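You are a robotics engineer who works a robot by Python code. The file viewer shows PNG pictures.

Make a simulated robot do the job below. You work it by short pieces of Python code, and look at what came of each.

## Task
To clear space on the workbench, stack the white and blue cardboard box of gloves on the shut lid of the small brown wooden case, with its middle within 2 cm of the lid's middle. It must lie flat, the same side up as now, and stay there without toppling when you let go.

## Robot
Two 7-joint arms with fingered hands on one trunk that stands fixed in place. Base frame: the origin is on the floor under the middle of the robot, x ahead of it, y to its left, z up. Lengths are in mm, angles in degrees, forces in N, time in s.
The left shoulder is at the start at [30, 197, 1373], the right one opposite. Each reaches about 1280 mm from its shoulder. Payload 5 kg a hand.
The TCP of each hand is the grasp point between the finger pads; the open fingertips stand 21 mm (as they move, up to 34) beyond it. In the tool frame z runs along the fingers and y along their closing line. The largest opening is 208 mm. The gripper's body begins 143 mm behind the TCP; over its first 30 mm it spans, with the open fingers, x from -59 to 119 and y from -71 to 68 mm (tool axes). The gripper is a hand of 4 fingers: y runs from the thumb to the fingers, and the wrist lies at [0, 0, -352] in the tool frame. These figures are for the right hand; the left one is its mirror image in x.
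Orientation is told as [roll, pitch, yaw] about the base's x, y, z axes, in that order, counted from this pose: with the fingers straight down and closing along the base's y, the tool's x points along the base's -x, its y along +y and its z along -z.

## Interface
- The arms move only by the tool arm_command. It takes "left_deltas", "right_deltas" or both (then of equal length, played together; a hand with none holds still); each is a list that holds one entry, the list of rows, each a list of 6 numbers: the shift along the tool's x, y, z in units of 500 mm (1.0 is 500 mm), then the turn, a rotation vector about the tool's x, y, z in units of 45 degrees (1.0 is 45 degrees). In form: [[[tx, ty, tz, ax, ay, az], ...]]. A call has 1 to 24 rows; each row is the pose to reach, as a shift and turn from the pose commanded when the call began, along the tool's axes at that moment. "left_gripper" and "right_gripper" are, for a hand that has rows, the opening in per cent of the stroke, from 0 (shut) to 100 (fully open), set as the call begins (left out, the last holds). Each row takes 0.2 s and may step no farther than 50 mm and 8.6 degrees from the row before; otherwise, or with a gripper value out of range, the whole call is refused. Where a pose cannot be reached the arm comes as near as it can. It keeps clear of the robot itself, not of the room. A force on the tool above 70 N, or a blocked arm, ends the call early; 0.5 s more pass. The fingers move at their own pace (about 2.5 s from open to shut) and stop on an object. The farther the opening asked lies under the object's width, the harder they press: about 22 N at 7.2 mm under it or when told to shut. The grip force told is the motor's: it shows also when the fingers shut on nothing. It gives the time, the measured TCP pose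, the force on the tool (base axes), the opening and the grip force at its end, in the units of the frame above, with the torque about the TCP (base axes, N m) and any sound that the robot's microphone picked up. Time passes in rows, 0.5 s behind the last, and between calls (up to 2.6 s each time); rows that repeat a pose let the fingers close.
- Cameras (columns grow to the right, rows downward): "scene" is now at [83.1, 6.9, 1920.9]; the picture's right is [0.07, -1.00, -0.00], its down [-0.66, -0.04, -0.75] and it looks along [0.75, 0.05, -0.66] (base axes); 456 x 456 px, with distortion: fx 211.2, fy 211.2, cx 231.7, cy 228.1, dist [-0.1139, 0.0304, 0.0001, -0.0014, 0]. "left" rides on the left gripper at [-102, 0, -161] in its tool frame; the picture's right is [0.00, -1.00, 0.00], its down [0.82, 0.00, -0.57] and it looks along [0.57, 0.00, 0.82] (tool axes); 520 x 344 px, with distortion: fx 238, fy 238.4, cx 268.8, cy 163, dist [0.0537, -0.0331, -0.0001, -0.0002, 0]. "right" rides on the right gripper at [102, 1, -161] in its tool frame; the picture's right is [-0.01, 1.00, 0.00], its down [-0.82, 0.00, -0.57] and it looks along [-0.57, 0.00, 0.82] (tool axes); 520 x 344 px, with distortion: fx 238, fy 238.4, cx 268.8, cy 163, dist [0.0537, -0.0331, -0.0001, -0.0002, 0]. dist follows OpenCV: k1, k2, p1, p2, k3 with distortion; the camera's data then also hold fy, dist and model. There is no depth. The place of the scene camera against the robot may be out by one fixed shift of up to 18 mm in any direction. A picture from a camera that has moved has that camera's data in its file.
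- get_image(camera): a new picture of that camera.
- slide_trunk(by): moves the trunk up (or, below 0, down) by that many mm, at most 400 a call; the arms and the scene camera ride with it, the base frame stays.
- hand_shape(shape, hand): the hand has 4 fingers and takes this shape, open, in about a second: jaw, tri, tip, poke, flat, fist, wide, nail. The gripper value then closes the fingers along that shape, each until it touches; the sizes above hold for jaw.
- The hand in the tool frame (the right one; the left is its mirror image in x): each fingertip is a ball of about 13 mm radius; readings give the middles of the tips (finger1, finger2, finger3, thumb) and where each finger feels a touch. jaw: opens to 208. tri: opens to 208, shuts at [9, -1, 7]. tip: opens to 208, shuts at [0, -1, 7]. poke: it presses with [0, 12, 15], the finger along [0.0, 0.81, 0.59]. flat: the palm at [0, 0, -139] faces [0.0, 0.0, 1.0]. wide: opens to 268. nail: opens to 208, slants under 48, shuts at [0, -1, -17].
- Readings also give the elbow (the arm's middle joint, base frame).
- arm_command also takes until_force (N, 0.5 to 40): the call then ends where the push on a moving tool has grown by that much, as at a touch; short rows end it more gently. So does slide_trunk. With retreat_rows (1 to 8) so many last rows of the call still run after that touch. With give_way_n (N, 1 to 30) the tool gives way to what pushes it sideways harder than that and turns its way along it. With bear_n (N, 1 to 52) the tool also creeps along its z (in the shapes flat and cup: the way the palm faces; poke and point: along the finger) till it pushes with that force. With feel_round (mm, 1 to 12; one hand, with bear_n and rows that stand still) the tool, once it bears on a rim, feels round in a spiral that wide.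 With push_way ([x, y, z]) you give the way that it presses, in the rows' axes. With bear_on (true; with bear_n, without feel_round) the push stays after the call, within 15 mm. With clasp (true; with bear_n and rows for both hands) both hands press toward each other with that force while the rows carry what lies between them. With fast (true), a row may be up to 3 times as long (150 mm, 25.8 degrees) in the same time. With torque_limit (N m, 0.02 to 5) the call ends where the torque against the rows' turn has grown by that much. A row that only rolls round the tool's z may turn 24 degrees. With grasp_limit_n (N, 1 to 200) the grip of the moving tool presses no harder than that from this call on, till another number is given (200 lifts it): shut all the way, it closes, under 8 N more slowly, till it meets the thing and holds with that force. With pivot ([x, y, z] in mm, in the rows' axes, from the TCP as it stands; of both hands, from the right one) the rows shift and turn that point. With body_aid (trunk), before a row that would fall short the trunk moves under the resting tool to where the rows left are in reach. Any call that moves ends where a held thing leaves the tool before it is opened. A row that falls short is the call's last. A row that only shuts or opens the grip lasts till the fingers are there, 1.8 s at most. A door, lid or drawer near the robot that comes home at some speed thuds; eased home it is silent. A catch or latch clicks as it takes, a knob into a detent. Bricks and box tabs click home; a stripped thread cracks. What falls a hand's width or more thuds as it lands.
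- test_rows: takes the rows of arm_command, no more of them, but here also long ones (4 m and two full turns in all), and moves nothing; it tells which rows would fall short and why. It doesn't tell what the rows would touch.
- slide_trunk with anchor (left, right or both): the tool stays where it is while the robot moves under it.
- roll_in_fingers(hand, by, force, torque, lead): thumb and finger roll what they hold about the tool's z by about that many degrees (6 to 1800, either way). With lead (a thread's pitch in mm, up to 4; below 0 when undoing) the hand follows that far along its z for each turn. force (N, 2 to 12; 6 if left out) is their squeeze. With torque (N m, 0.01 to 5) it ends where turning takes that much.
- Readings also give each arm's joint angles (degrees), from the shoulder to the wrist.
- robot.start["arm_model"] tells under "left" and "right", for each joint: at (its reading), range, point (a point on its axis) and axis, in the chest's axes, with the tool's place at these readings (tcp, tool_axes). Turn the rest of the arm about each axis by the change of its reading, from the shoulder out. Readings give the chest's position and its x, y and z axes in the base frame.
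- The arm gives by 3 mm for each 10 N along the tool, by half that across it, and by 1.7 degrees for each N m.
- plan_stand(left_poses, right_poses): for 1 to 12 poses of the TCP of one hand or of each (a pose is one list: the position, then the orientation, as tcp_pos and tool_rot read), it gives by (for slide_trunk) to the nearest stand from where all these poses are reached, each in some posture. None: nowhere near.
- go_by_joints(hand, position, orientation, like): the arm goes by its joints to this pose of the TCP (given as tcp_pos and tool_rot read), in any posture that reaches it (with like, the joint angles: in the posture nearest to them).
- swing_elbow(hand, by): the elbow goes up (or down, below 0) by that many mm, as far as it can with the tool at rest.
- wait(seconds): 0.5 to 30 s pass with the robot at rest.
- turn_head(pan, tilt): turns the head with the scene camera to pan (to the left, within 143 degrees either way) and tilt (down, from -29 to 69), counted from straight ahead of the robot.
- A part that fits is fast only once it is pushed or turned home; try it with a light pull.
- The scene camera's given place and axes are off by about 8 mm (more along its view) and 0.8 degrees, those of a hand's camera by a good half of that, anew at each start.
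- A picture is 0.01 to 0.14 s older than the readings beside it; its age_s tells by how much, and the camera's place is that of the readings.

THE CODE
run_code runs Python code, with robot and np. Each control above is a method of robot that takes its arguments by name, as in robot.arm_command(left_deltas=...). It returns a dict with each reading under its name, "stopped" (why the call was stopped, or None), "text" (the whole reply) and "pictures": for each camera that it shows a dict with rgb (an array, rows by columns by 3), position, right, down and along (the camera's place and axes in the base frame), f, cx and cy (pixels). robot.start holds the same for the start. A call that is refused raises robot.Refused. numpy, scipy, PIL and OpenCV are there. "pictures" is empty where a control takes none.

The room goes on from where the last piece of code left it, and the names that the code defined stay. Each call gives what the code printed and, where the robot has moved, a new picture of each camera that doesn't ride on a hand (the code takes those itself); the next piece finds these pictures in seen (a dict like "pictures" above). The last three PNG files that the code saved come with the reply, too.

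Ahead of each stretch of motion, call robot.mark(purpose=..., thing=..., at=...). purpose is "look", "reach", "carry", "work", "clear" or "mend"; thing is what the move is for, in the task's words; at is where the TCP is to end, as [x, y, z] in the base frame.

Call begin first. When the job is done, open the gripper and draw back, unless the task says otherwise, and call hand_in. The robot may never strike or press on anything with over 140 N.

Request:
begin()

```text
The code runs in /workdir/runs/start0.
clock: 0.0
left_tcp_pos: [563.4, 326.4, 1121.0]
left_tool_rot: [0.1, 0.0, 0.1]
left_wrist_force: [-0.7, 0.3, 0.7]
left_ft_torque: [-0.03, 0.01, 0.0]
left_grip_width: 208.2
left_grip_force: 0.0
left_shape: jaw
left_fingertips: [[-37.8, 117.3, 7.6], [0.3, 116.8, 8.2], [37.3, 116.3, 7.8], [0.5, -119.2, 6.2]]
left_joint angles: [-15.6, 21.9, -29.4, 117.3, -14.1, 39.9, 88.9]
left_elbow: [242.9, 309.8, 1788.5]
right_tcp_pos: [807.6, -337.7, 1195.8]
right_tool_rot: [0.1, 0.1, 0.0]
right_wrist_force: [-0.4, 0.3, -0.6]
right_ft_torque: [0.02, -0.01, 0.01]
right_grip_width: 208.1
right_grip_force: 0.0
right_shape: jaw
right_fingertips: [[36.8, 115.3, 9.0], [0.3, 116.0, 9.1], [-37.6, 116.7, 8.8], [0.2, -118.9, 6.9]]
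right_joint angles: [7.3, 41.0, 3.6, 69.9, -24.0, 69.1, -85.9]
right_elbow: [372.4, -349.0, 1671.0]
trunk travel left (down, up): [-225.0, 265.0]
chest position: [5.0, -1.1, 1372.1]
chest axes: [[1.0, 0.0, -0.0041], [0.0, 1.0, 0.0], [0.0041, 0.0, 1.0]]
head pan, tilt: [3.8, 41.4]
at 0 s; pictures: scene
```

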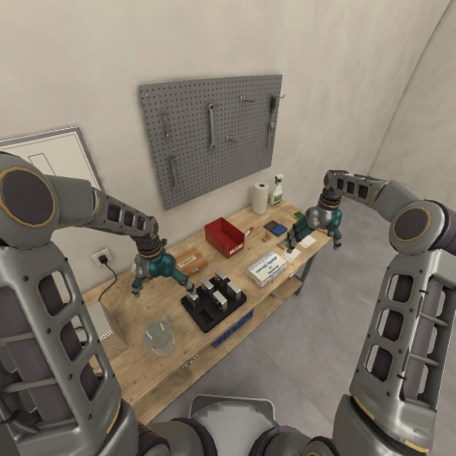

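```python
from PIL import Image
import cv2, json
print(robot.start.keys())
print(robot.start["text"])
print(robot.start["arm_model"])
p=robot.start["pictures"]["scene"]
print({k:v for k,v in p.items() if k!='rgb'})
def save(rgb,name,s=1,box=None):
    im=Image.fromarray(rgb)
    if box: im=im.crop(box)
    im=im.resize((int(im.width*s),int(im.height*s)),Image.BICUBIC)
    im.save(name)
S0=p
save(p['rgb'],'s.png',5,(120,170,350,370))
L0=robot.get_image(camera='left')['pictures']['left']
R0=robot.get_image(camera='right')['pictures']['right']
save(L0['rgb'],'l.png',2);save(R0['rgb'],'r.png',2)
for q in (L0,R0): print({k:v for k,v in q.items() if k!='rgb'})
```

```text
dict_keys(['stopped', 'text', 'clock', 'left_tcp_pos', 'left_tool_rot', 'left_wrist_force', 'left_ft_torque', 'left_grip_width', 'left_grip_force', 'left_shape', 'left_fingertips', 'left_joint angles', 'left_elbow', 'right_tcp_pos', 'right_tool_rot', 'right_wrist_force', 'right_ft_torque', 'right_grip_width', 'right_grip_force', 'right_shape', 'right_fingertips', 'right_joint angles', 'right_elbow', 'trunk travel left (down, up)', 'chest position', 'chest axes', 'head pan, tilt', 'pictures', 'arm_model'])
clock: 0.0
left_tcp_pos: [563.4, 326.4, 1121.0]
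left_tool_rot: [0.1, 0.0, 0.1]
left_wrist_force: [-0.7, 0.3, 0.7]
left_ft_torque: [-0.03, 0.01, 0.0]
left_grip_width: 208.2
left_grip_force: 0.0
left_shape: jaw
left_fingertips: [[-37.8, 117.3, 7.6], [0.3, 116.8, 8.2], [37.3, 116.3, 7.8], [0.5, -119.2, 6.2]]
left_joint angles: [-15.6, 21.9, -29.4, 117.3, -14.1, 39.9, 88.9]
left_elbow: [242.9, 309.8, 1788.5]
right_tcp_pos: [807.6, -337.7, 1195.8]
right_tool_rot: [0.1, 0.1, 0.0]
right_wrist_force: [-0.4, 0.3, -0.6]
right_ft_torque: [0.02, -0.01, 0.01]
right_grip_width: 208.1
right_grip_force: 0.0
right_shape: jaw
right_fingertips: [[36.8, 115.3, 9.0], [0.3, 116.0, 9.1], [-37.6, 116.7, 8.8], [0.2, -118.9, 6.9]]
right_joint angles: [7.3, 41.0, 3.6, 69.9, -24.0, 69.1, -85.9]
right_elbow: [372.4, -349.0, 1671.0]
trunk travel left (down, up): [-225.0, 265.0]
chest position: [5.0, -1.1, 1372.1]
chest axes: [[1.0, 0.0, -0.0041], [0.0, 1.0, 0.0], [0.0041, 0.0, 1.0]]
head pan, tilt: [3.8, 41.4]
{'left': {'at': [-15.57, 21.93, -29.43, 117.32, -14.13, 39.89, 88.86], 'range': [[-129.0, 129.0], [-84.0, 118.0], [-147.0, 147.0], [2.0, 147.0], [-164.0, 164.0], [-115.0, 115.0], [-172.0, 172.0]], 'point': [[25.0, 135.9, -165.4], [24.3, 196.9, 1.8], [75.4, 229.1, 132.0], [234.0, 309.7, 419.1], [357.0, 322.5, 338.3], [551.2, 326.2, 109.3], [551.7, 326.1, 39.3]], 'axis': [[-0.0039, 0.3429, 0.9394], [0.2697, 0.9049, -0.3292], [-0.356, -0.224, -0.9073], [-0.2047, 0.966, -0.1582], [-0.6468, -0.0122, 0.7626], [-0.0191, 0.9998, -0.0003], [-0.0073, 0.0001, 1.0]], 'slides': [False, False, False, False, False, False, False], 'tcp': [553.8, 326.1, -242.8], 'tool_axes': [[-1.0, 0.0008, -0.0073], [0.0008, 1.0, -0.0001], [0.0073, -0.0001, -1.0]]}, 'right': {'at': [7.27, 40.97, 3.6, 69.89, -23.99, 69.1, -85.92], 'range': [[-129.0, 129.0], [-84.0, 118.0], [-147.0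, 147.0], [2.0, 147.0], [-164.0, 164.0], [-115.0, 115.0], [-172.0, 172.0]], 'point': [[25.0, -135.8, -165.4], [24.3, -196.8, 1.8], [117.3, -245.2, 99.9], [366.8, -349.6, 302.0], [513.9, -356.8, 289.4], [794.5, -337.0, 184.3], [795.0, -337.0, 114.3]], 'axis': [[0.0039, 0.3429, -0.9394], [0.1251, 0.9318, 0.3406], [0.6477, -0.3368, 0.6835], [0.0776, 0.9215, 0.3805], [0.9344, 0.0658, -0.35], [-0.0704, 0.9975, -0.0004], [0.0072, 0.0001, -1.0]], 'slides': [False, False, False, False, False, False, False], 'tcp': [797.0, -337.0, -167.9], 'tool_axes': [[-1.0, 0.0008, -0.0072], [0.0008, 1.0, 0.0001], [0.0072, 0.0001, -1.0]]}}
{'position': array([  83.1,    6.9, 1920.9]), 'right': array([ 6.580e-02, -9.978e-01, -3.000e-04]), 'down': array([-0.6633, -0.0435, -0.7471]), 'along': array([ 0.7455,  0.0493, -0.6647]), 'f': 211.2, 'cx': 231.7, 'cy': 228.1, 'fy': 211.2, 'dist': array([-1.139e-01,  3.040e-02,  1.000e-04, -1.400e-03,  0.000e+00]), 'model': 'radial', 'age_s': 0.11}
{'position': array([ 666.4,  325.4, 1281.6]), 'right': array([ 0.0046, -1.    ,  0.002 ]), 'down': array([-0.8197, -0.0026,  0.5728]), 'along': array([-0.5728, -0.0043, -0.8197]), 'f': 238.0, 'cx': 268.8, 'cy': 163.0, 'fy': 238.4, 'dist': array([ 0.0537, -0.0331, -0.0001, -0.0002,  0.    ]), 'model': 'radial', 'age_s': 0.12}
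{'position': array([ 703.5, -336.3, 1353.4]), 'right': array([6.9e-03, 1.0e+00, 3.0e-04]), 'down': array([ 0.8219, -0.0058,  0.5696]), 'along': array([ 0.5696, -0.0037, -0.8219]), 'f': 238.0, 'cx': 268.8, 'cy': 163.0, 'fy': 238.4, 'dist': array([ 0.0537, -0.0331, -0.0001, -0.0002,  0.    ]), 'model': 'radial', 'age_s': 0.138}
at 0 s; pictures: s.png, l.png, r.png
```

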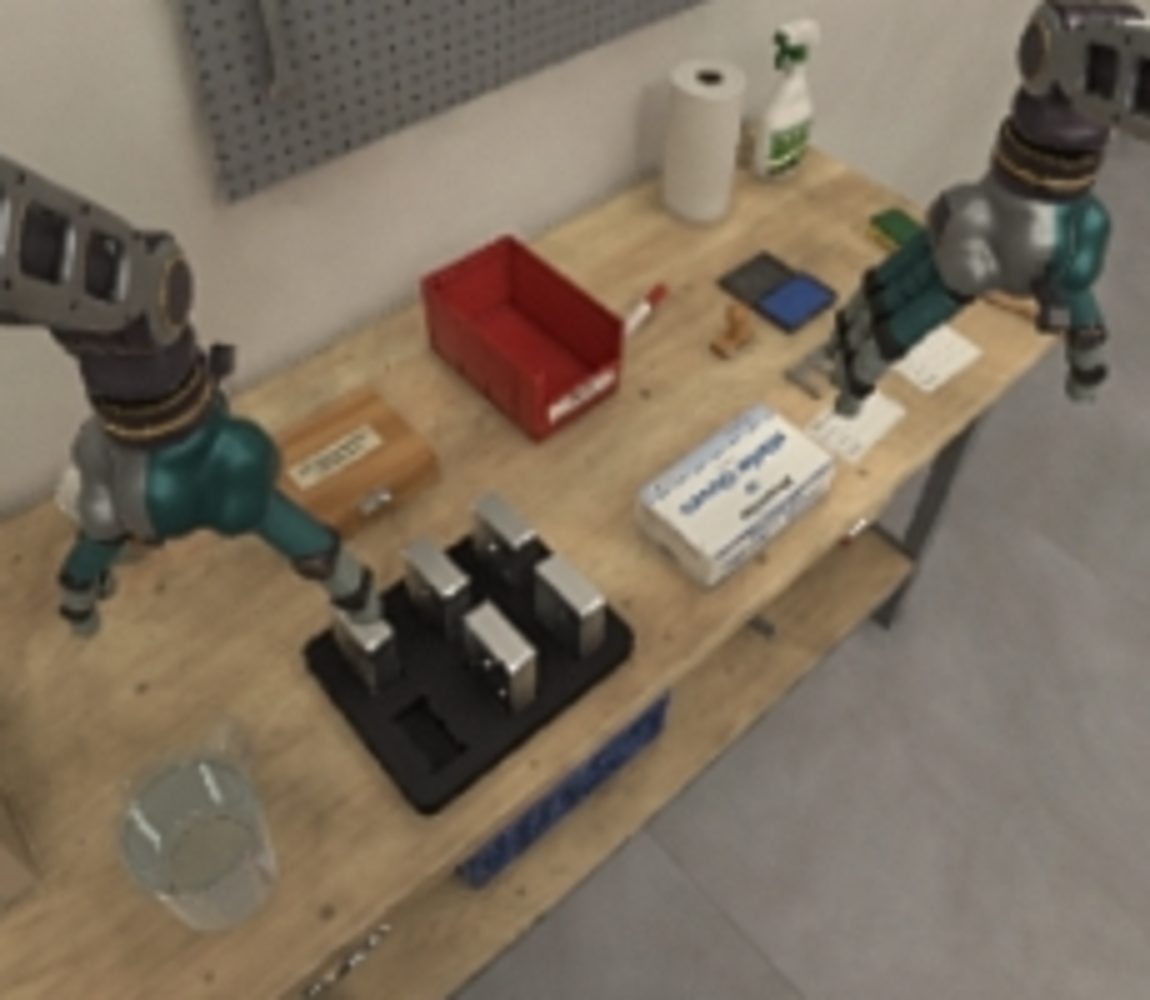

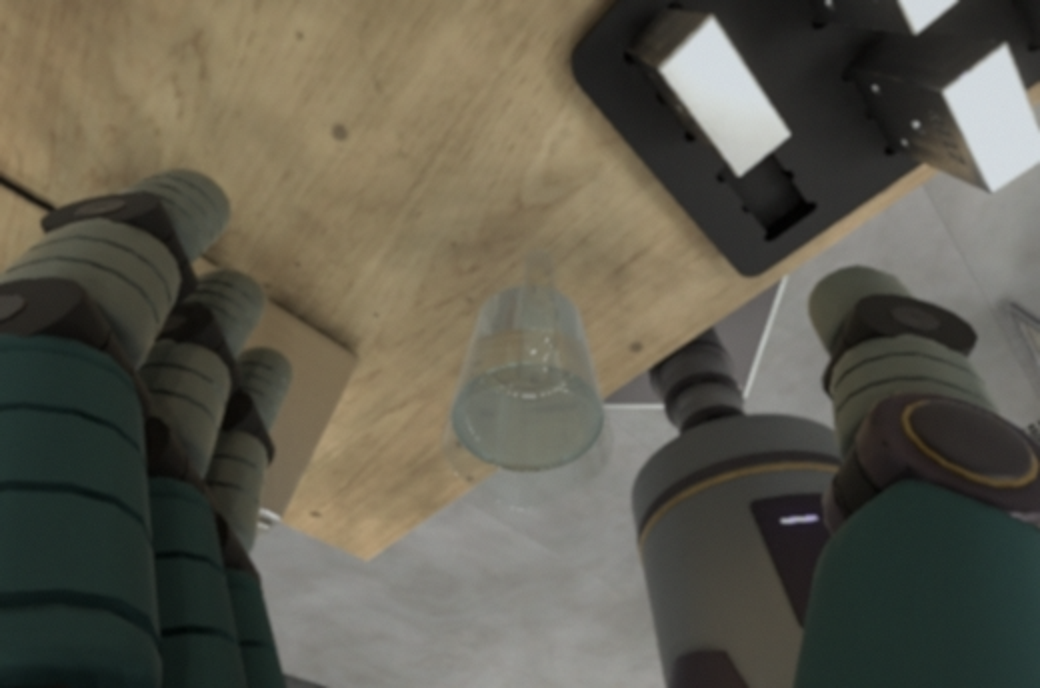

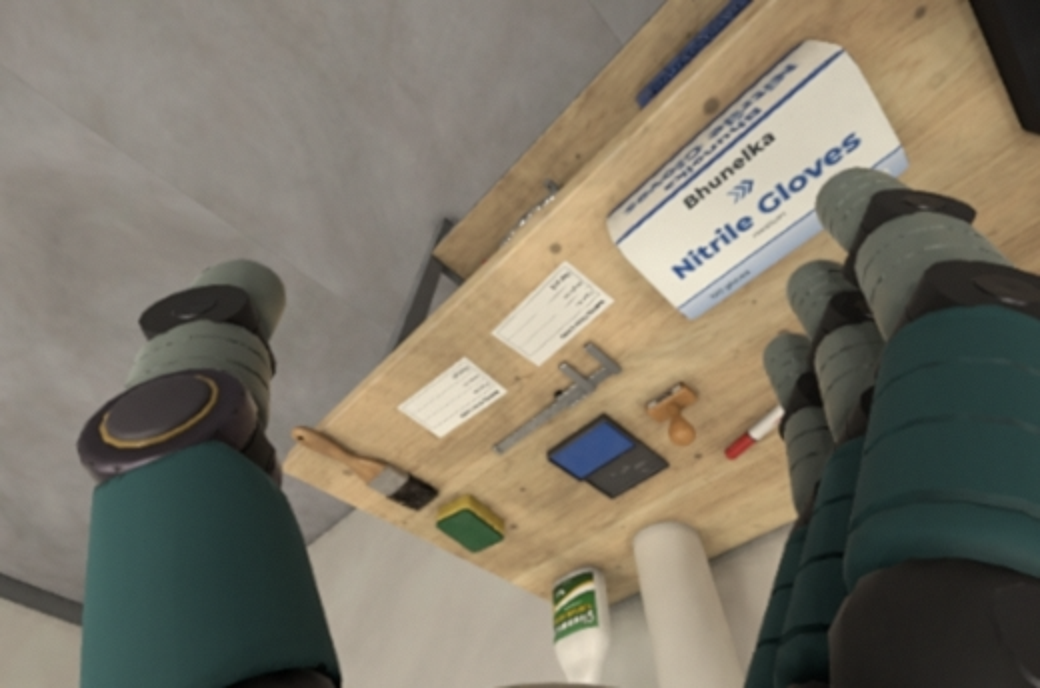

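```python
from scipy.spatial.transform import Rotation as Rot
from scipy.optimize import least_squares
def K(p): return np.array([[p['f'],0,p['cx']],[0,p['fy'],p['cy']],[0,0,1]])
def ray(p,u,v):
    xy=cv2.undistortPointsIter(np.array([[[u,v]]],float),K(p),np.array(p['dist']),None,None,(3,100,1e-9))[0,0]
    d=xy[0]*p['right']+xy[1]*p['down']+p['along']
    return d/np.linalg.norm(d)
def proj(p,X):
    X=np.atleast_2d(X)-p['position']
    c=np.stack([X@p['right'],X@p['down'],X@p['along']],1)
    return cv2.projectPoints(c,np.zeros(3),np.zeros(3),K(p),np.array(p['dist']))[0][:,0]
def onz(p,u,v,z):
    d=ray(p,u,v); return p['position']+d*(z-p['position'][2])/d[2]
def tri(obs):
    A=np.zeros((3,3));b=np.zeros(3)
    for p,u,v in obs:
        d=ray(p,u,v);M=np.eye(3)-np.outer(d,d);A+=M;b+=M@p['position']
    X=np.linalg.solve(A,b)
    return X,[np.round(proj(p,X)[0]-[u,v],1) for p,u,v in obs]
def zoom(p,box,s,name,grid=10,pts=None):
    from PIL import ImageDraw
    im=Image.fromarray(p['rgb']).crop(box); im=im.resize((im.width*s,im.height*s),Image.BICUBIC)
    d=ImageDraw.Draw(im)
    for u in range((box[0]//grid+1)*grid,box[2],grid):
        x=(u+.5-box[0])*s; d.line([x,0,x,8],fill='red'); d.text((x+2,8),str(u),fill='red')
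    for v in range((box[1]//grid+1)*grid,box[3],grid):
        y=(v+.5-box[1])*s; d.line([0,y,8,y],fill='red'); d.text((10,y-5),str(v),fill='red')
    if pts is not None:
        for u,v in pts:
            x=(u+.5-box[0])*s;y=(v+.5-box[1])*s; d.ellipse([x-3,y-3,x+3,y+3],outline='lime')
    im.save(name)
zoom(S0,(235,235,305,295),14,'a.png')
zoom(R0,(290,5,470,175),6,'b.png')
zoom(S0,(150,230,220,290),14,'c.png')
```

```text
at 0 s; pictures: a.png, b.png, c.png
```

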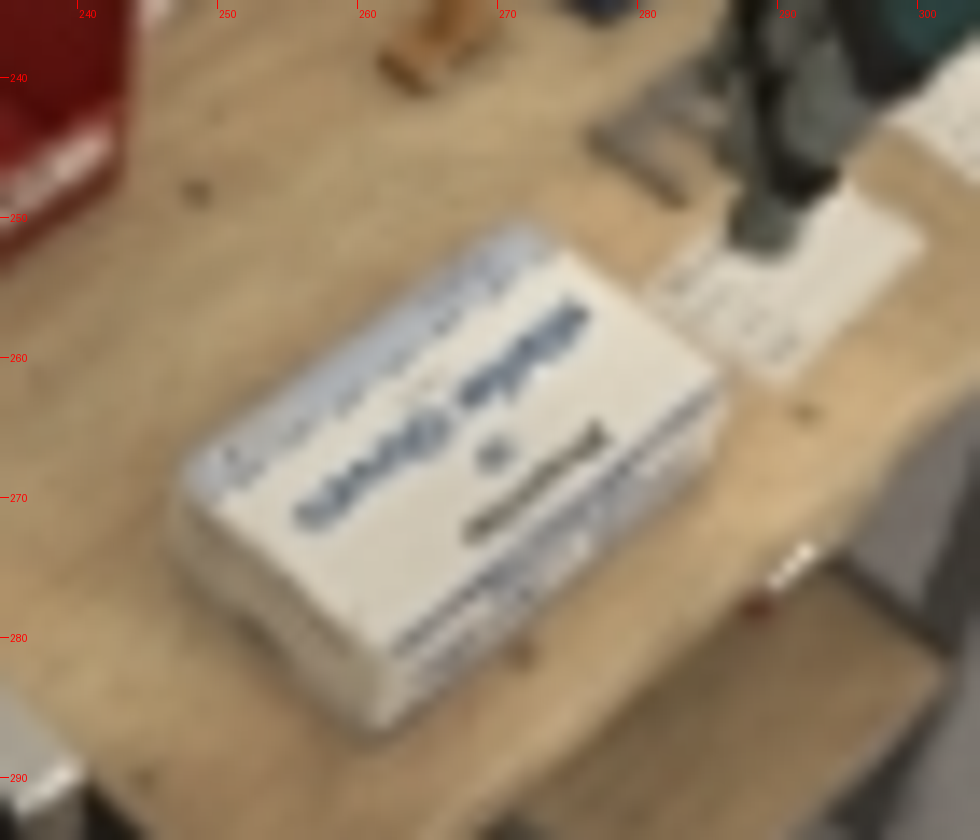

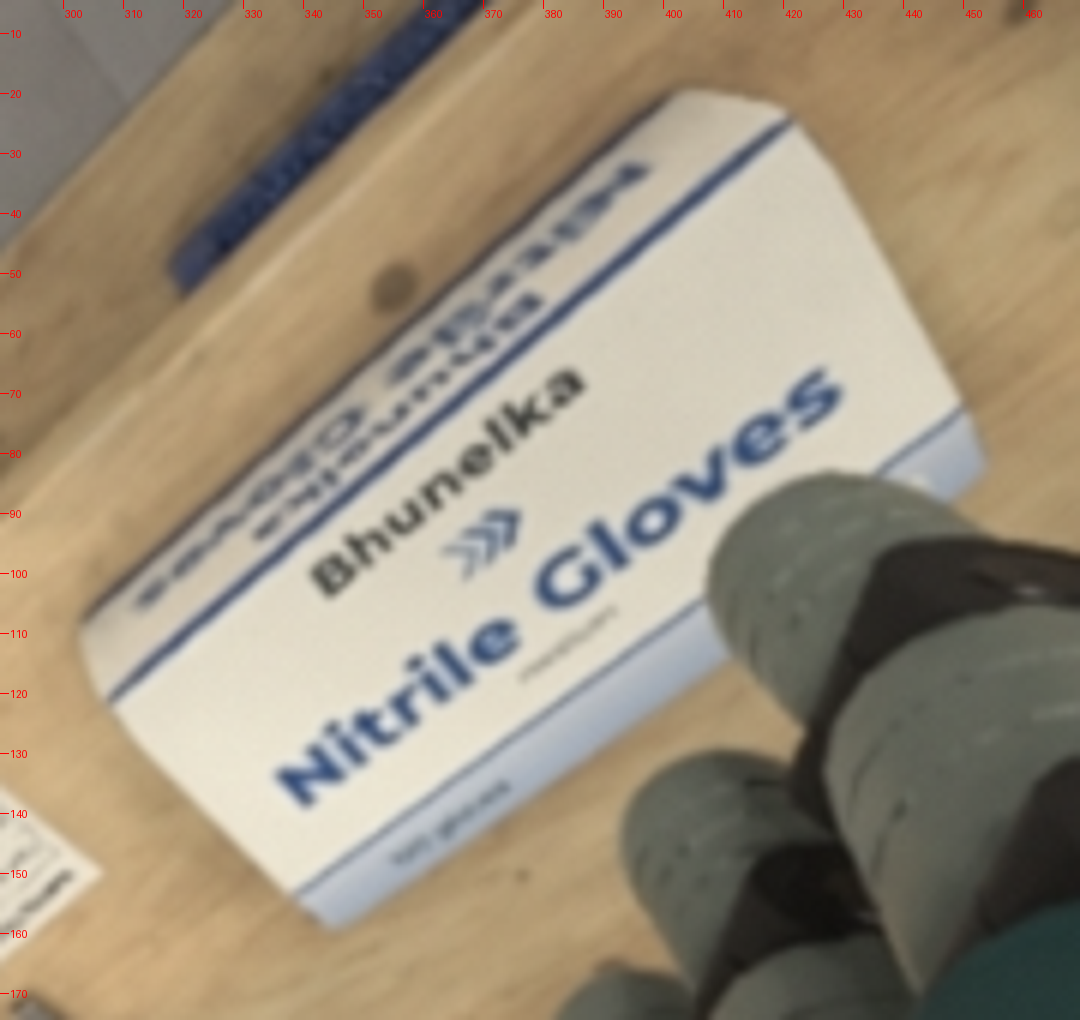

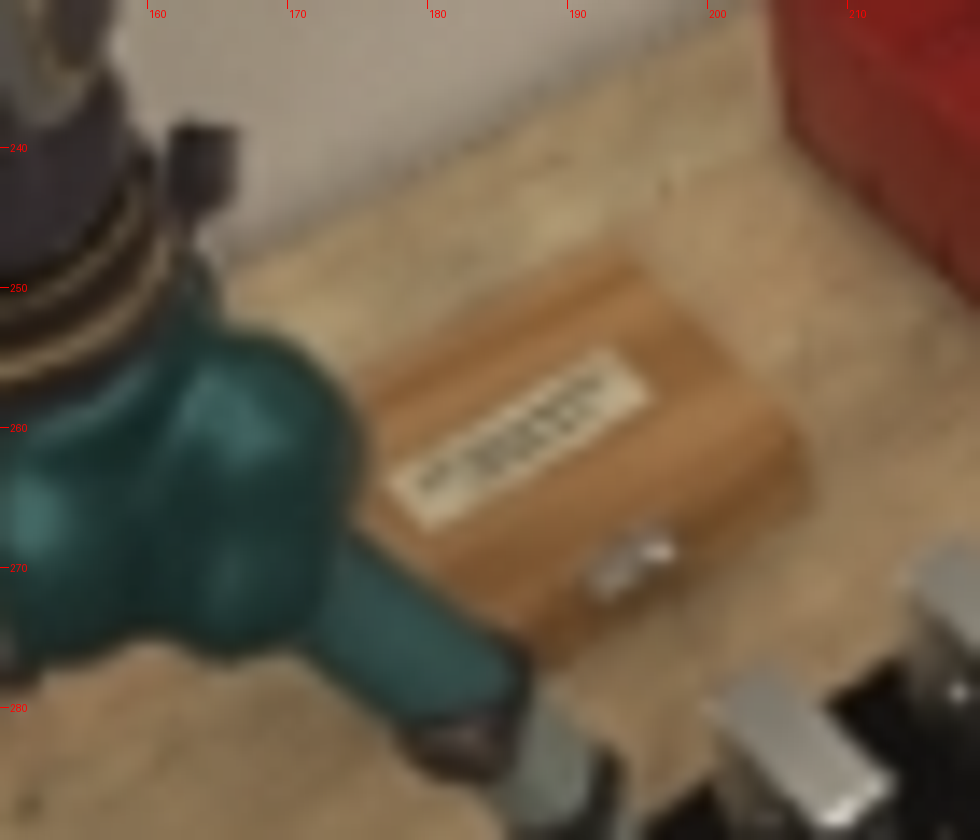

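```python
np.set_printoptions(precision=1,suppress=True)
for n,a,b in [('knot1',(355.2,52.5),(271.5,281.2)),('knot2',(277.5,123.5),(291.8,264)),('knot3',(460,6),(244.7,290)),('logo',(370,94.5),(269.8,267)),
  ('far right',(344.5,160),(272,250)),('far left',(454.5,82),(247,268.3)),('near left',(421.5,24),(262,282)),('near right',(307,121.5),(286,262)),('nl bottom',(403,19),(261,287.5)),('nr bottom',(302.5,109),(285,267)),
  ('paper',(306.5,150),(280,256)),('paper2',(283,130.5),(290,262)),('paper3',(246,167),(300.8,252))]:
    print(n,*tri([(R0,*a),(S0,*b)]))
print('left')
for n,a,b in [('knot',(169.5,65.5),(148,307.2)),('knot',(318,173),(185,352)),('blk',(495,95),(224,304.5))]:
    print(n,*tri([(L0,*a),(S0,*b)]))
```

```text
knot1 [ 791.1 -179.5  888.3] [array([1.5, 1.9]), array([0.5, 0.6])]
knot2 [ 928.5 -316.5  885. ] [array([1.2, 1.3]), array([0.4, 0.4])]
knot3 [723.6 -25.4 889.1] [array([1.4, 2. ]), array([0.4, 0.6])]
logo [ 844.3 -163.6  952.5] [array([0.9, 1.5]), array([0.3, 0.5])]
far right [ 976.2 -184.6  954.8] [array([0.4, 1.1]), array([0.1, 0.4])]
far left [825.5 -32.4 954.2] [array([1. , 1.8]), array([0.2, 0.5])]
near left [ 741.6 -114.7  951.6] [array([0.8, 1.1]), array([0.2, 0.3])]
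near right [ 896.6 -264.7  942. ] [array([0.6, 0.9]), array([0.2, 0.3])]
nl bottom [ 740.4 -115.8  897. ] [array([1.4, 1.8]), array([0.4, 0.5])]
nr bottom [ 891.1 -267.1  898.7] [array([1.3, 1.6]), array([0.4, 0.5])]
paper [ 999.3 -248.8  876.8] [array([0.4, 0.7]), array([0.1, 0.2])]
paper2 [ 942.7 -305.4  887.9] [array([0.7, 0.9]), array([0.2, 0.3])]
paper3 [1050.9 -395.4  869.6] [array([0.1, 0.1]), array([0., 0.])]
left
knot [577.4 475.8 900.3] [array([-1.6,  0.3]), array([0.5, 0.1])]
knot [378.  230.4 906.4] [array([-2.4,  1. ]), array([ 1.1, -0.4])]
blk [ 570.3   72.1 1012.4] [array([-4.7,  2.2]), array([ 0.6, -0.7])]
at 0 s; pictures: none, as the robot has not moved
```

```python
for z in (930,945,960):
    print(z,[onz(S0,*q,z) for q in [(193.8,246.8),(207,260.5),(186.6,260.8),(186.5,273.5)]])
print('bottom',onz(S0,207.6,265.5,892),onz(S0,189.5,277.5,892))
print('wall foot',onz(S0,165,249,892),onz(S0,204,231,892))
print('red bin',[onz(S0,*q,892) for q in [(206,238),(227.5,257.5),(243.5,247)]])
print('tray',[onz(S0,*q,905) for q in [(181,300),(205.5,332),(246.5,298),(219,276)]])
print('blocks',[onz(S0,*q,1005) for q in [(217,268),(227,277),(228,281),(241,291),(202,279),(213,286),(224,304),(190,294)]])
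R0m=np.diag([-1.,1,-1])
def Rof(rpy): return Rot.from_euler('xyz',rpy,degrees=True).as_matrix()@R0m
def rpyof(R): return Rot.from_matrix(R@R0m.T).as_euler('xyz',degrees=True)
for tilt in (0,-10,-15):
    print(tilt,Rof([0,tilt,-45])[:,2]*100)
    r=robot.plan_stand(left_poses=[[859,-149,930,0,tilt,-45],[859,-149,1080,0,tilt,-45],[870,290,1080,0,tilt,-45],[870,290,990,0,tilt,-45]])
    print('L',r['text'])
    r=robot.plan_stand(right_poses=[[859,-149,930,0,tilt,-45],[859,-149,1080,0,tilt,-45],[870,290,1080,0,tilt,-45],[870,290,990,0,tilt,-45]])
    print('R',r['text'])
```

```text
930 [array([997.6, 312.1, 930. ]), array([890.9, 209.8, 930. ]), array([879.6, 333. , 930. ]), array([787., 313., 930.])]
945 [array([983.7, 307.5, 945. ]), array([878.7, 206.8, 945. ]), array([867.6, 328. , 945. ]), array([776.3, 308.3, 945. ])]
960 [array([969.9, 302.8, 960. ]), array([866.4, 203.7, 960. ]), array([855.5, 323.1, 960. ]), array([765.7, 303.7, 960. ])]
bottom [882.9 208.  892. ] [787.  300.8 892. ]
wall foot [998.9 512.8 892. ] [1192.5  280.9  892. ]
red bin [array([1121.7,  255.2,  892. ]), array([955.1,  91.3, 892. ]), array([1053. ,   -7.8,  892. ])]
tray [array([632.2, 312.7, 905. ]), array([474. , 157.2, 905. ]), array([668.9, -33.4, 905. ]), array([801. , 128.1, 905. ])]
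blocks [array([ 781.6,  132.7, 1005. ]), array([ 726.9,   74. , 1005. ]), array([ 702.6,   66.8, 1005. ]), array([ 648.2,   -1.7, 1005. ]), array([ 705.4,  201.8, 1005. ]), array([ 667.6,  139.7, 1005. ]), array([ 572.9,   75.5, 1005. ]), array([ 613.9,  246. , 1005. ])]
0 [   0.    0. -100.]
L by: None
R by: None
-10 [ 12.3 -12.3 -98.5]
L by: 0.0
R by: None
-15 [ 18.3 -18.3 -96.6]
L by: 0.0
R by: None
at 0 s; pictures: scene
```

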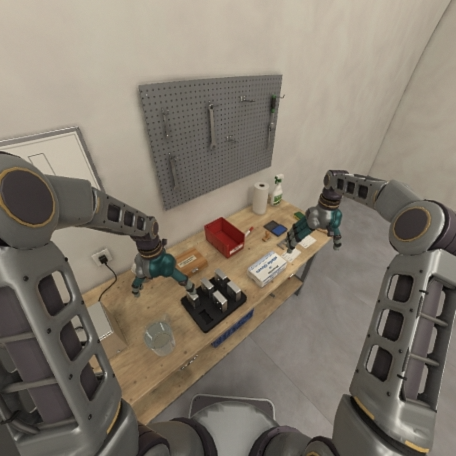

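```python
from scipy.spatial.transform import Slerp
from scipy.interpolate import CubicSpline
st=robot.start
cmd={h:(np.array(st[h+'_tcp_pos'],float),Rof(st[h+'_tool_rot'])) for h in ('left','right')}
def rows_from(base,poses):
    p0,Ra=base
    return [list(map(float,np.r_[Ra.T@(p-p0)/500,Rot.from_matrix(Ra.T@R).as_rotvec(degrees=True)/45])) for p,R in poses]
def ease(n,a=0.3,b=0.3):
    t=np.linspace(0,1,1001); v=np.minimum(1,np.minimum(t/a if a else 1+0*t,(1-t)/b if b else 1+0*t)); v=0.5-0.5*np.cos(np.pi*v)+0.15
    s=np.cumsum(v); s=(s-s[0])/(s[-1]-s[0]); return np.interp(np.arange(1,n+1)/n,t,s)
def path(base,ctrl,R1,n,a=0.3,b=0.3,rot_end=1.0):
    # Bezier through control points, even by arc length, eased
    P=np.array([base[0]]+[np.array(c,float) for c in ctrl]); t=np.linspace(0,1,400)
    from math import comb
    m=len(P)-1; C=sum(comb(m,i)*(t**i*(1-t)**(m-i))[:,None]*P[i] for i in range(m+1))
    L=np.r_[0,np.cumsum(np.linalg.norm(np.diff(C,axis=0),axis=1))]; L=L/max(L[-1],1e-9)
    sl=Slerp([0,1],Rot.from_matrix([base[1],R1]))
    return [(np.array([np.interp(s,L,C[:,k]) for k in range(3)]),sl(min(1,s/rot_end)).as_matrix()) for s in ease(n,a,b)]
def steps(base,poses):
    q=[base]+poses
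    return max(np.linalg.norm(q[i+1][0]-q[i][0]) for i in range(len(poses))),max(np.degrees(Rot.from_matrix(q[i][1].T@q[i+1][1]).magnitude()) for i in range(len(poses)))
def go(left=None,right=None,**kw):
    a={}
    if left: a['left_deltas']=[rows_from(cmd['left'],left)]
    if right: a['right_deltas']=[rows_from(cmd['right'],right)]
    r=robot.arm_command(**a,**kw)
    for h,ps in (('left',left),('right',right)):
        if ps: cmd[h]=ps[-1] if not r['stopped'] else (np.array(r[h+'_tcp_pos'],float),Rof(r[h+'_tool_rot']))
    print(r['text']); return r
def lcam(p,R):
    q=dict(L0); q['position']=p+R@np.array([-102,0,-161.]); q['right']=R@np.array([0,-1.,0]); q['down']=R@np.array([.819,0,-.574]); q['along']=R@np.array([.574,0,.819]); return q
cc=np.array([875,315,940.]); e1=np.array([.707,-.707,0]); e2=np.array([.707,.707,0])
case=np.array([cc+a*88*e1+b*73*e2 for a,b in [(1,1),(1,-1),(-1,-1),(-1,1)]])
RG=Rof([0,-13,-45])
for W in [(660,200,1121),(680,212,1130),(700,205,1130),(700,230,1130),(720,200,1130)]:
    print(W,proj(lcam(np.array(W,float),RG),case).round().tolist())
W1=np.array([700,215,1130.])
pl=path(cmd['left'],[(650,290,1128),W1],RG,9); print(steps(cmd['left'],pl))
pl2=path((W1,RG),[(800,50,1130),(840,-130,1060)],RG,12)
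print(robot.test_rows(left_deltas=[rows_from(cmd['left'],pl+pl2+[(np.array([859,-149,950.]),RG)])])['text'])
pr=path(cmd['right'],[(700,-480,1196)],cmd['right'][1],9)
print(robot.test_rows(right_deltas=[rows_from(cmd['right'],pr)])['text'])
```

```text
(660, 200, 1121) [[24.0, -16.0], [138.0, -20.0], [163.0, 123.0], [64.0, 122.0]]
(680, 212, 1130) [[48.0, -10.0], [160.0, -12.0], [181.0, 125.0], [85.0, 125.0]]
(700, 205, 1130) [[58.0, 6.0], [170.0, 6.0], [188.0, 137.0], [95.0, 137.0]]
(700, 230, 1130) [[68.0, -10.0], [182.0, -10.0], [198.0, 126.0], [103.0, 126.0]]
(720, 200, 1130) [[70.0, 21.0], [180.0, 22.0], [196.0, 148.0], [104.0, 148.0]]
(np.float64(26.92057549161523), np.float64(7.043284446253239))
every row is in reach
left fingertips at the last pose, as now bent (base frame): [[966.0, -95.0, 954.0], [940.0, -69.0, 945.0], [915.0, -44.0, 937.0], [772.0, -236.0, 948.0]]
every row is in reach
right fingertips at the last pose, as now bent (base frame): [[661.0, -363.0, 1188.0], [698.0, -363.0, 1188.0], [735.0, -363.0, 1188.0], [698.0, -598.0, 1191.0]]
at 0 s; pictures: scene
```

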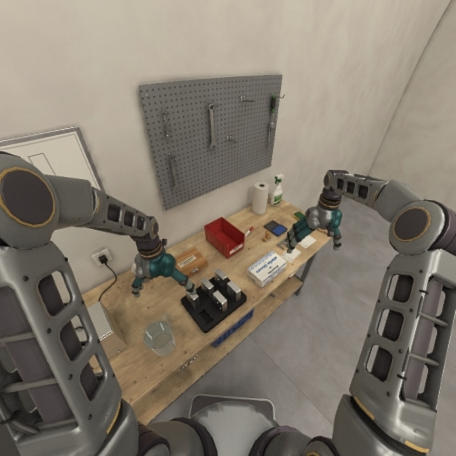

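```python
W1=np.array([722,190,1130.])
pl=path(cmd['left'],[(665,275,1128),W1],RG,9)
pr=path(cmd['right'],[(710,-480,1196)],cmd['right'][1],9)
robot.mark(purpose='reach',thing='white and blue cardboard box of gloves',at=[859,-149,950])
r1=go(left=pl,right=pr)
L1=robot.get_image(camera='left')['pictures']['left']
R1=robot.get_image(camera='right')['pictures']['right']
S1=robot.get_image(camera='scene')['pictures']['scene']
save(L1['rgb'],'l.png',2);save(R1['rgb'],'r.png',2);save(S1['rgb'],'s.png',5,(120,170,350,370))
```

```text
clock: 3.1
left_tcp_pos: [719.6, 190.7, 1132.8]
left_tool_rot: [-0.1, -13.1, -45.3]
left_wrist_force: [-0.7, -1.0, 0.4]
left_ft_torque: [-0.01, -0.05, 0.02]
left_grip_width: 208.2
left_grip_force: 0.0
left_shape: jaw
left_fingertips: [[-37.8, 117.3, 7.6], [0.3, 116.8, 8.2], [37.3, 116.3, 7.8], [0.5, -119.2, 6.2]]
left_joint angles: [-5.7, 30.5, -8.7, 103.3, -9.8, 37.1, 48.9]
left_elbow: [311.1, 309.7, 1747.3]
right_tcp_pos: [708.5, -481.8, 1196.6]
right_tool_rot: [0.1, 0.1, 0.0]
right_wrist_force: [-0.5, 0.2, -0.1]
right_ft_torque: [0.0, 0.0, -0.04]
right_grip_width: 208.1
right_grip_force: 0.1
right_shape: jaw
right_fingertips: [[36.8, 115.3, 9.0], [0.3, 116.0, 9.1], [-37.6, 116.7, 8.8], [0.2, -118.9, 6.9]]
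right_joint angles: [18.6, 30.0, 2.7, 82.0, -23.0, 63.9, -96.8]
right_elbow: [294.0, -414.1, 1712.5]
left joints allow a turn about the tool's z of: [260.0, -180.0]
right joints allow a turn about the tool's z of: [320.0, -80.0]
trunk travel left (down, up): [-225.0, 265.0]
chest position: [6.4, -1.0, 1370.3]
chest axes: [[1.0, -0.0001, -0.004], [0.0001, 1.0, 0.0006], [0.004, -0.0006, 1.0]]
head pan, tilt: [3.8, 41.4]
at 3 s; pictures: scene, l.png, r.png, s.png
```

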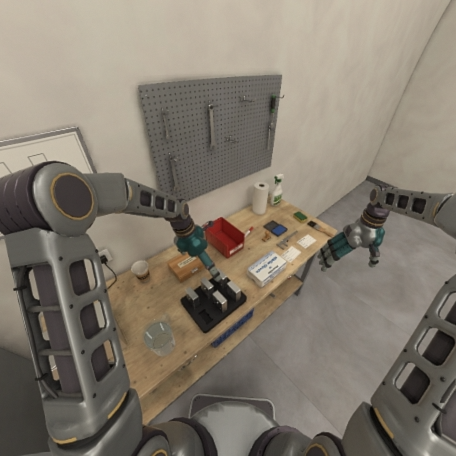

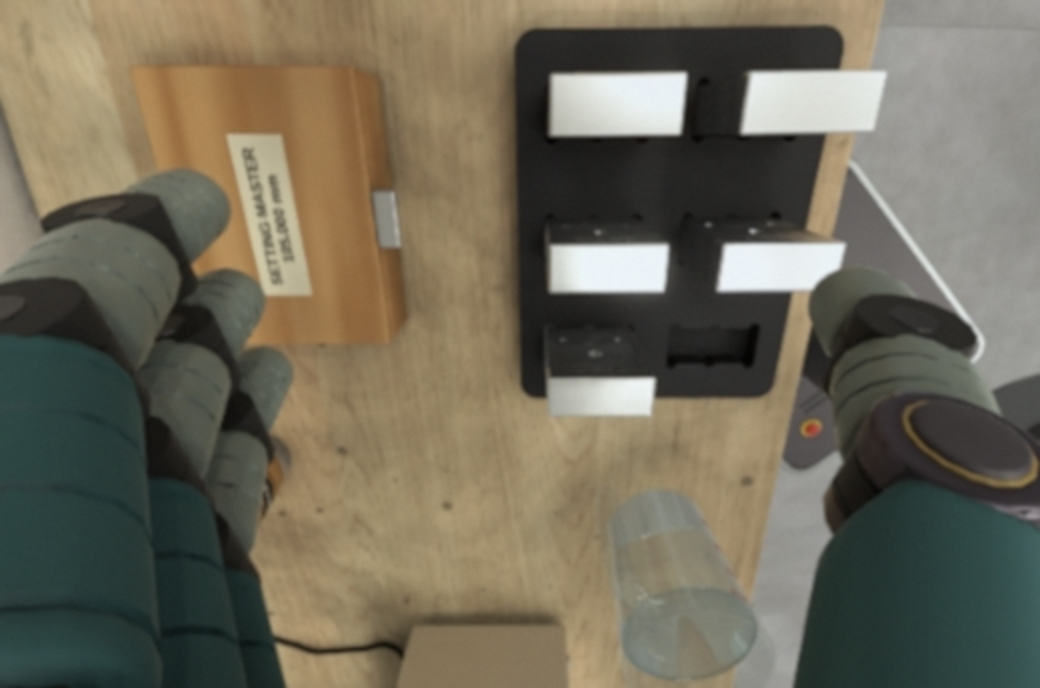

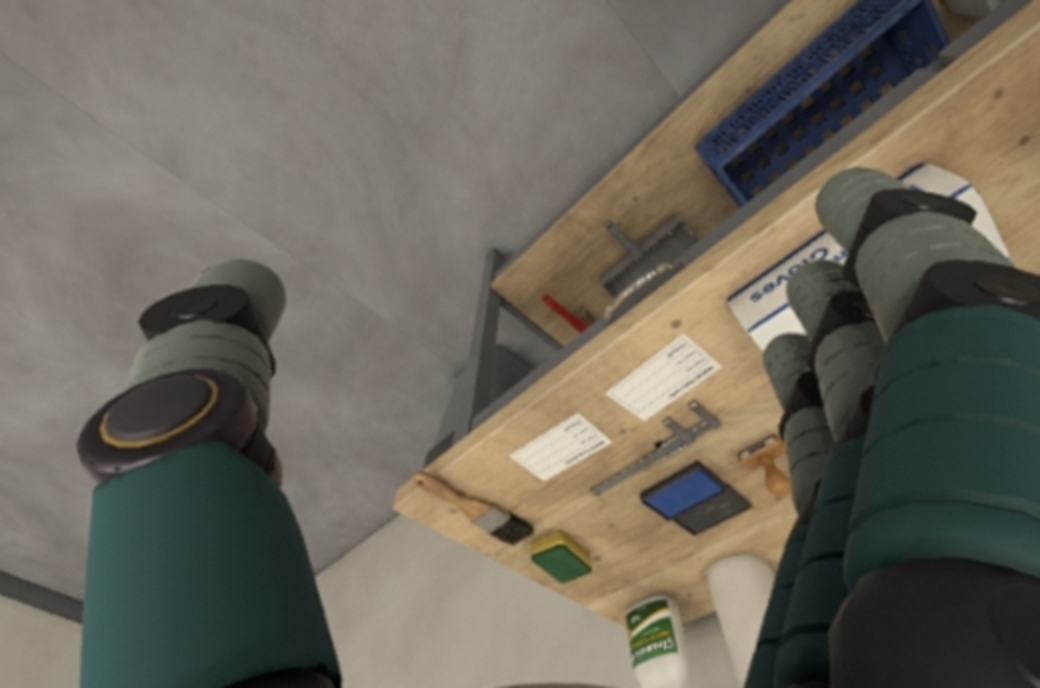

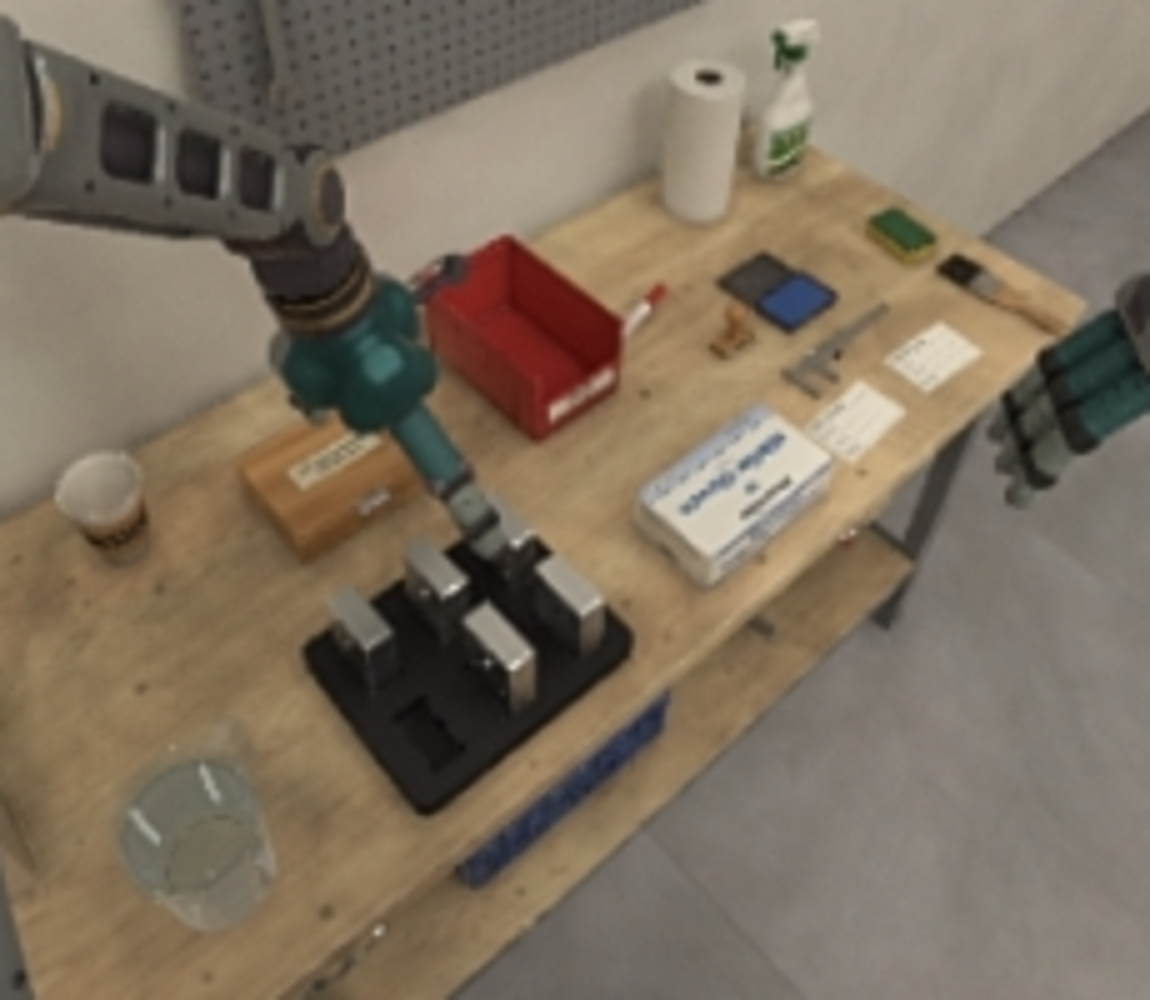

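```python
zoom(L1,(55,20,225,190),6,'a.png')
zoom(S1,(160,240,230,300),14,'b.png')
zoom(R1,(240,30,520,260),4,'c.png',grid=20)
```

```text
at 3 s; pictures: a.png, b.png, c.png
```

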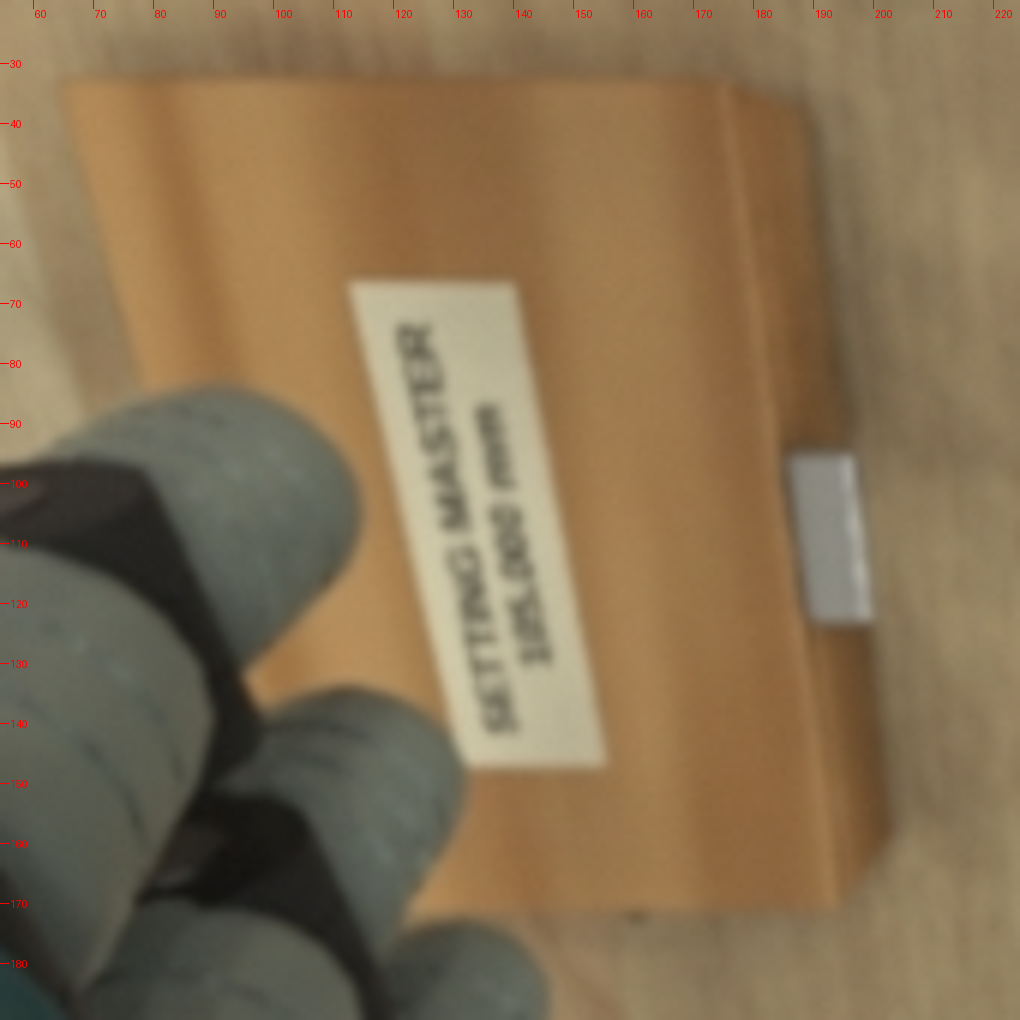

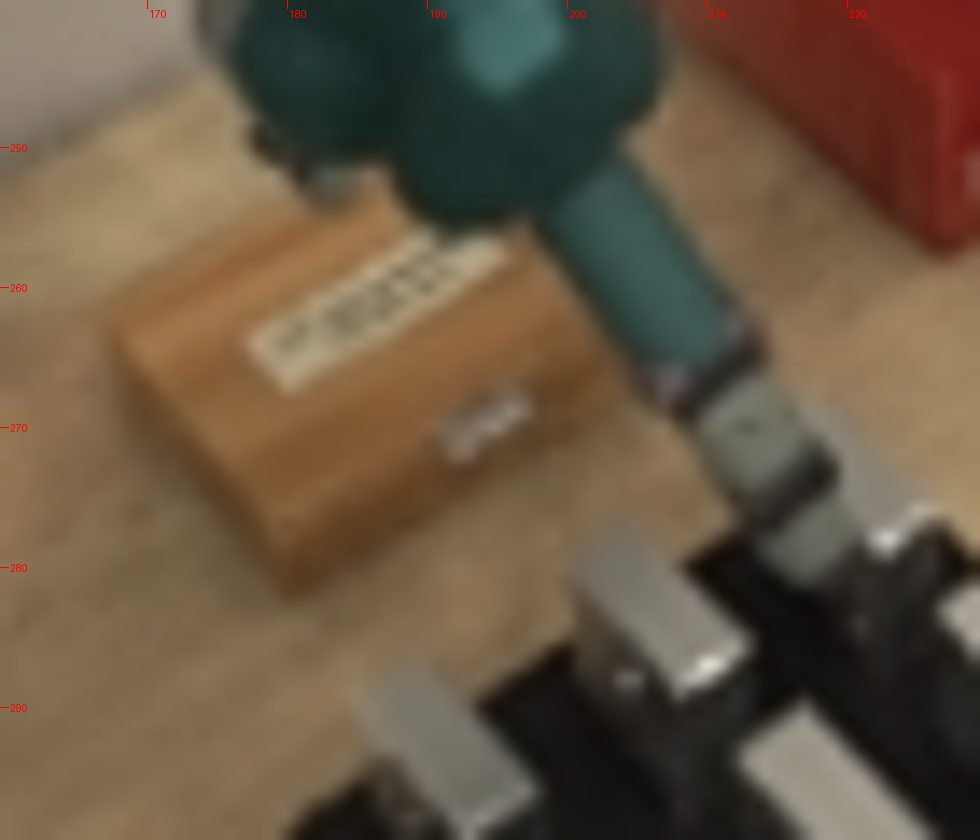

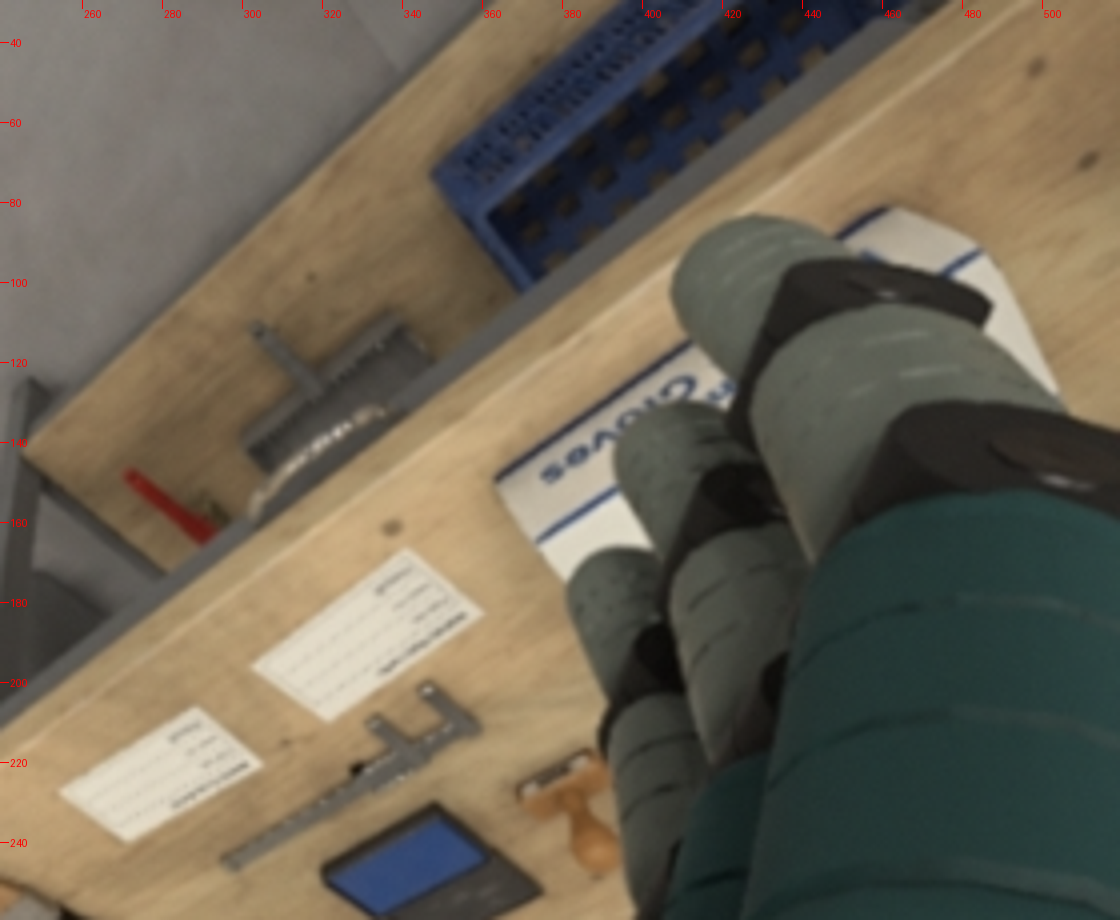

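```python
zoom(L1,(210,0,460,270),4,'a.png',grid=20)
zoom(S1,(135,265,255,370),9,'b.png')
zoom(L0,(130,0,520,200),3,'c.png',grid=20)
```

```text
at 3 s; pictures: a.png, b.png, c.png
```

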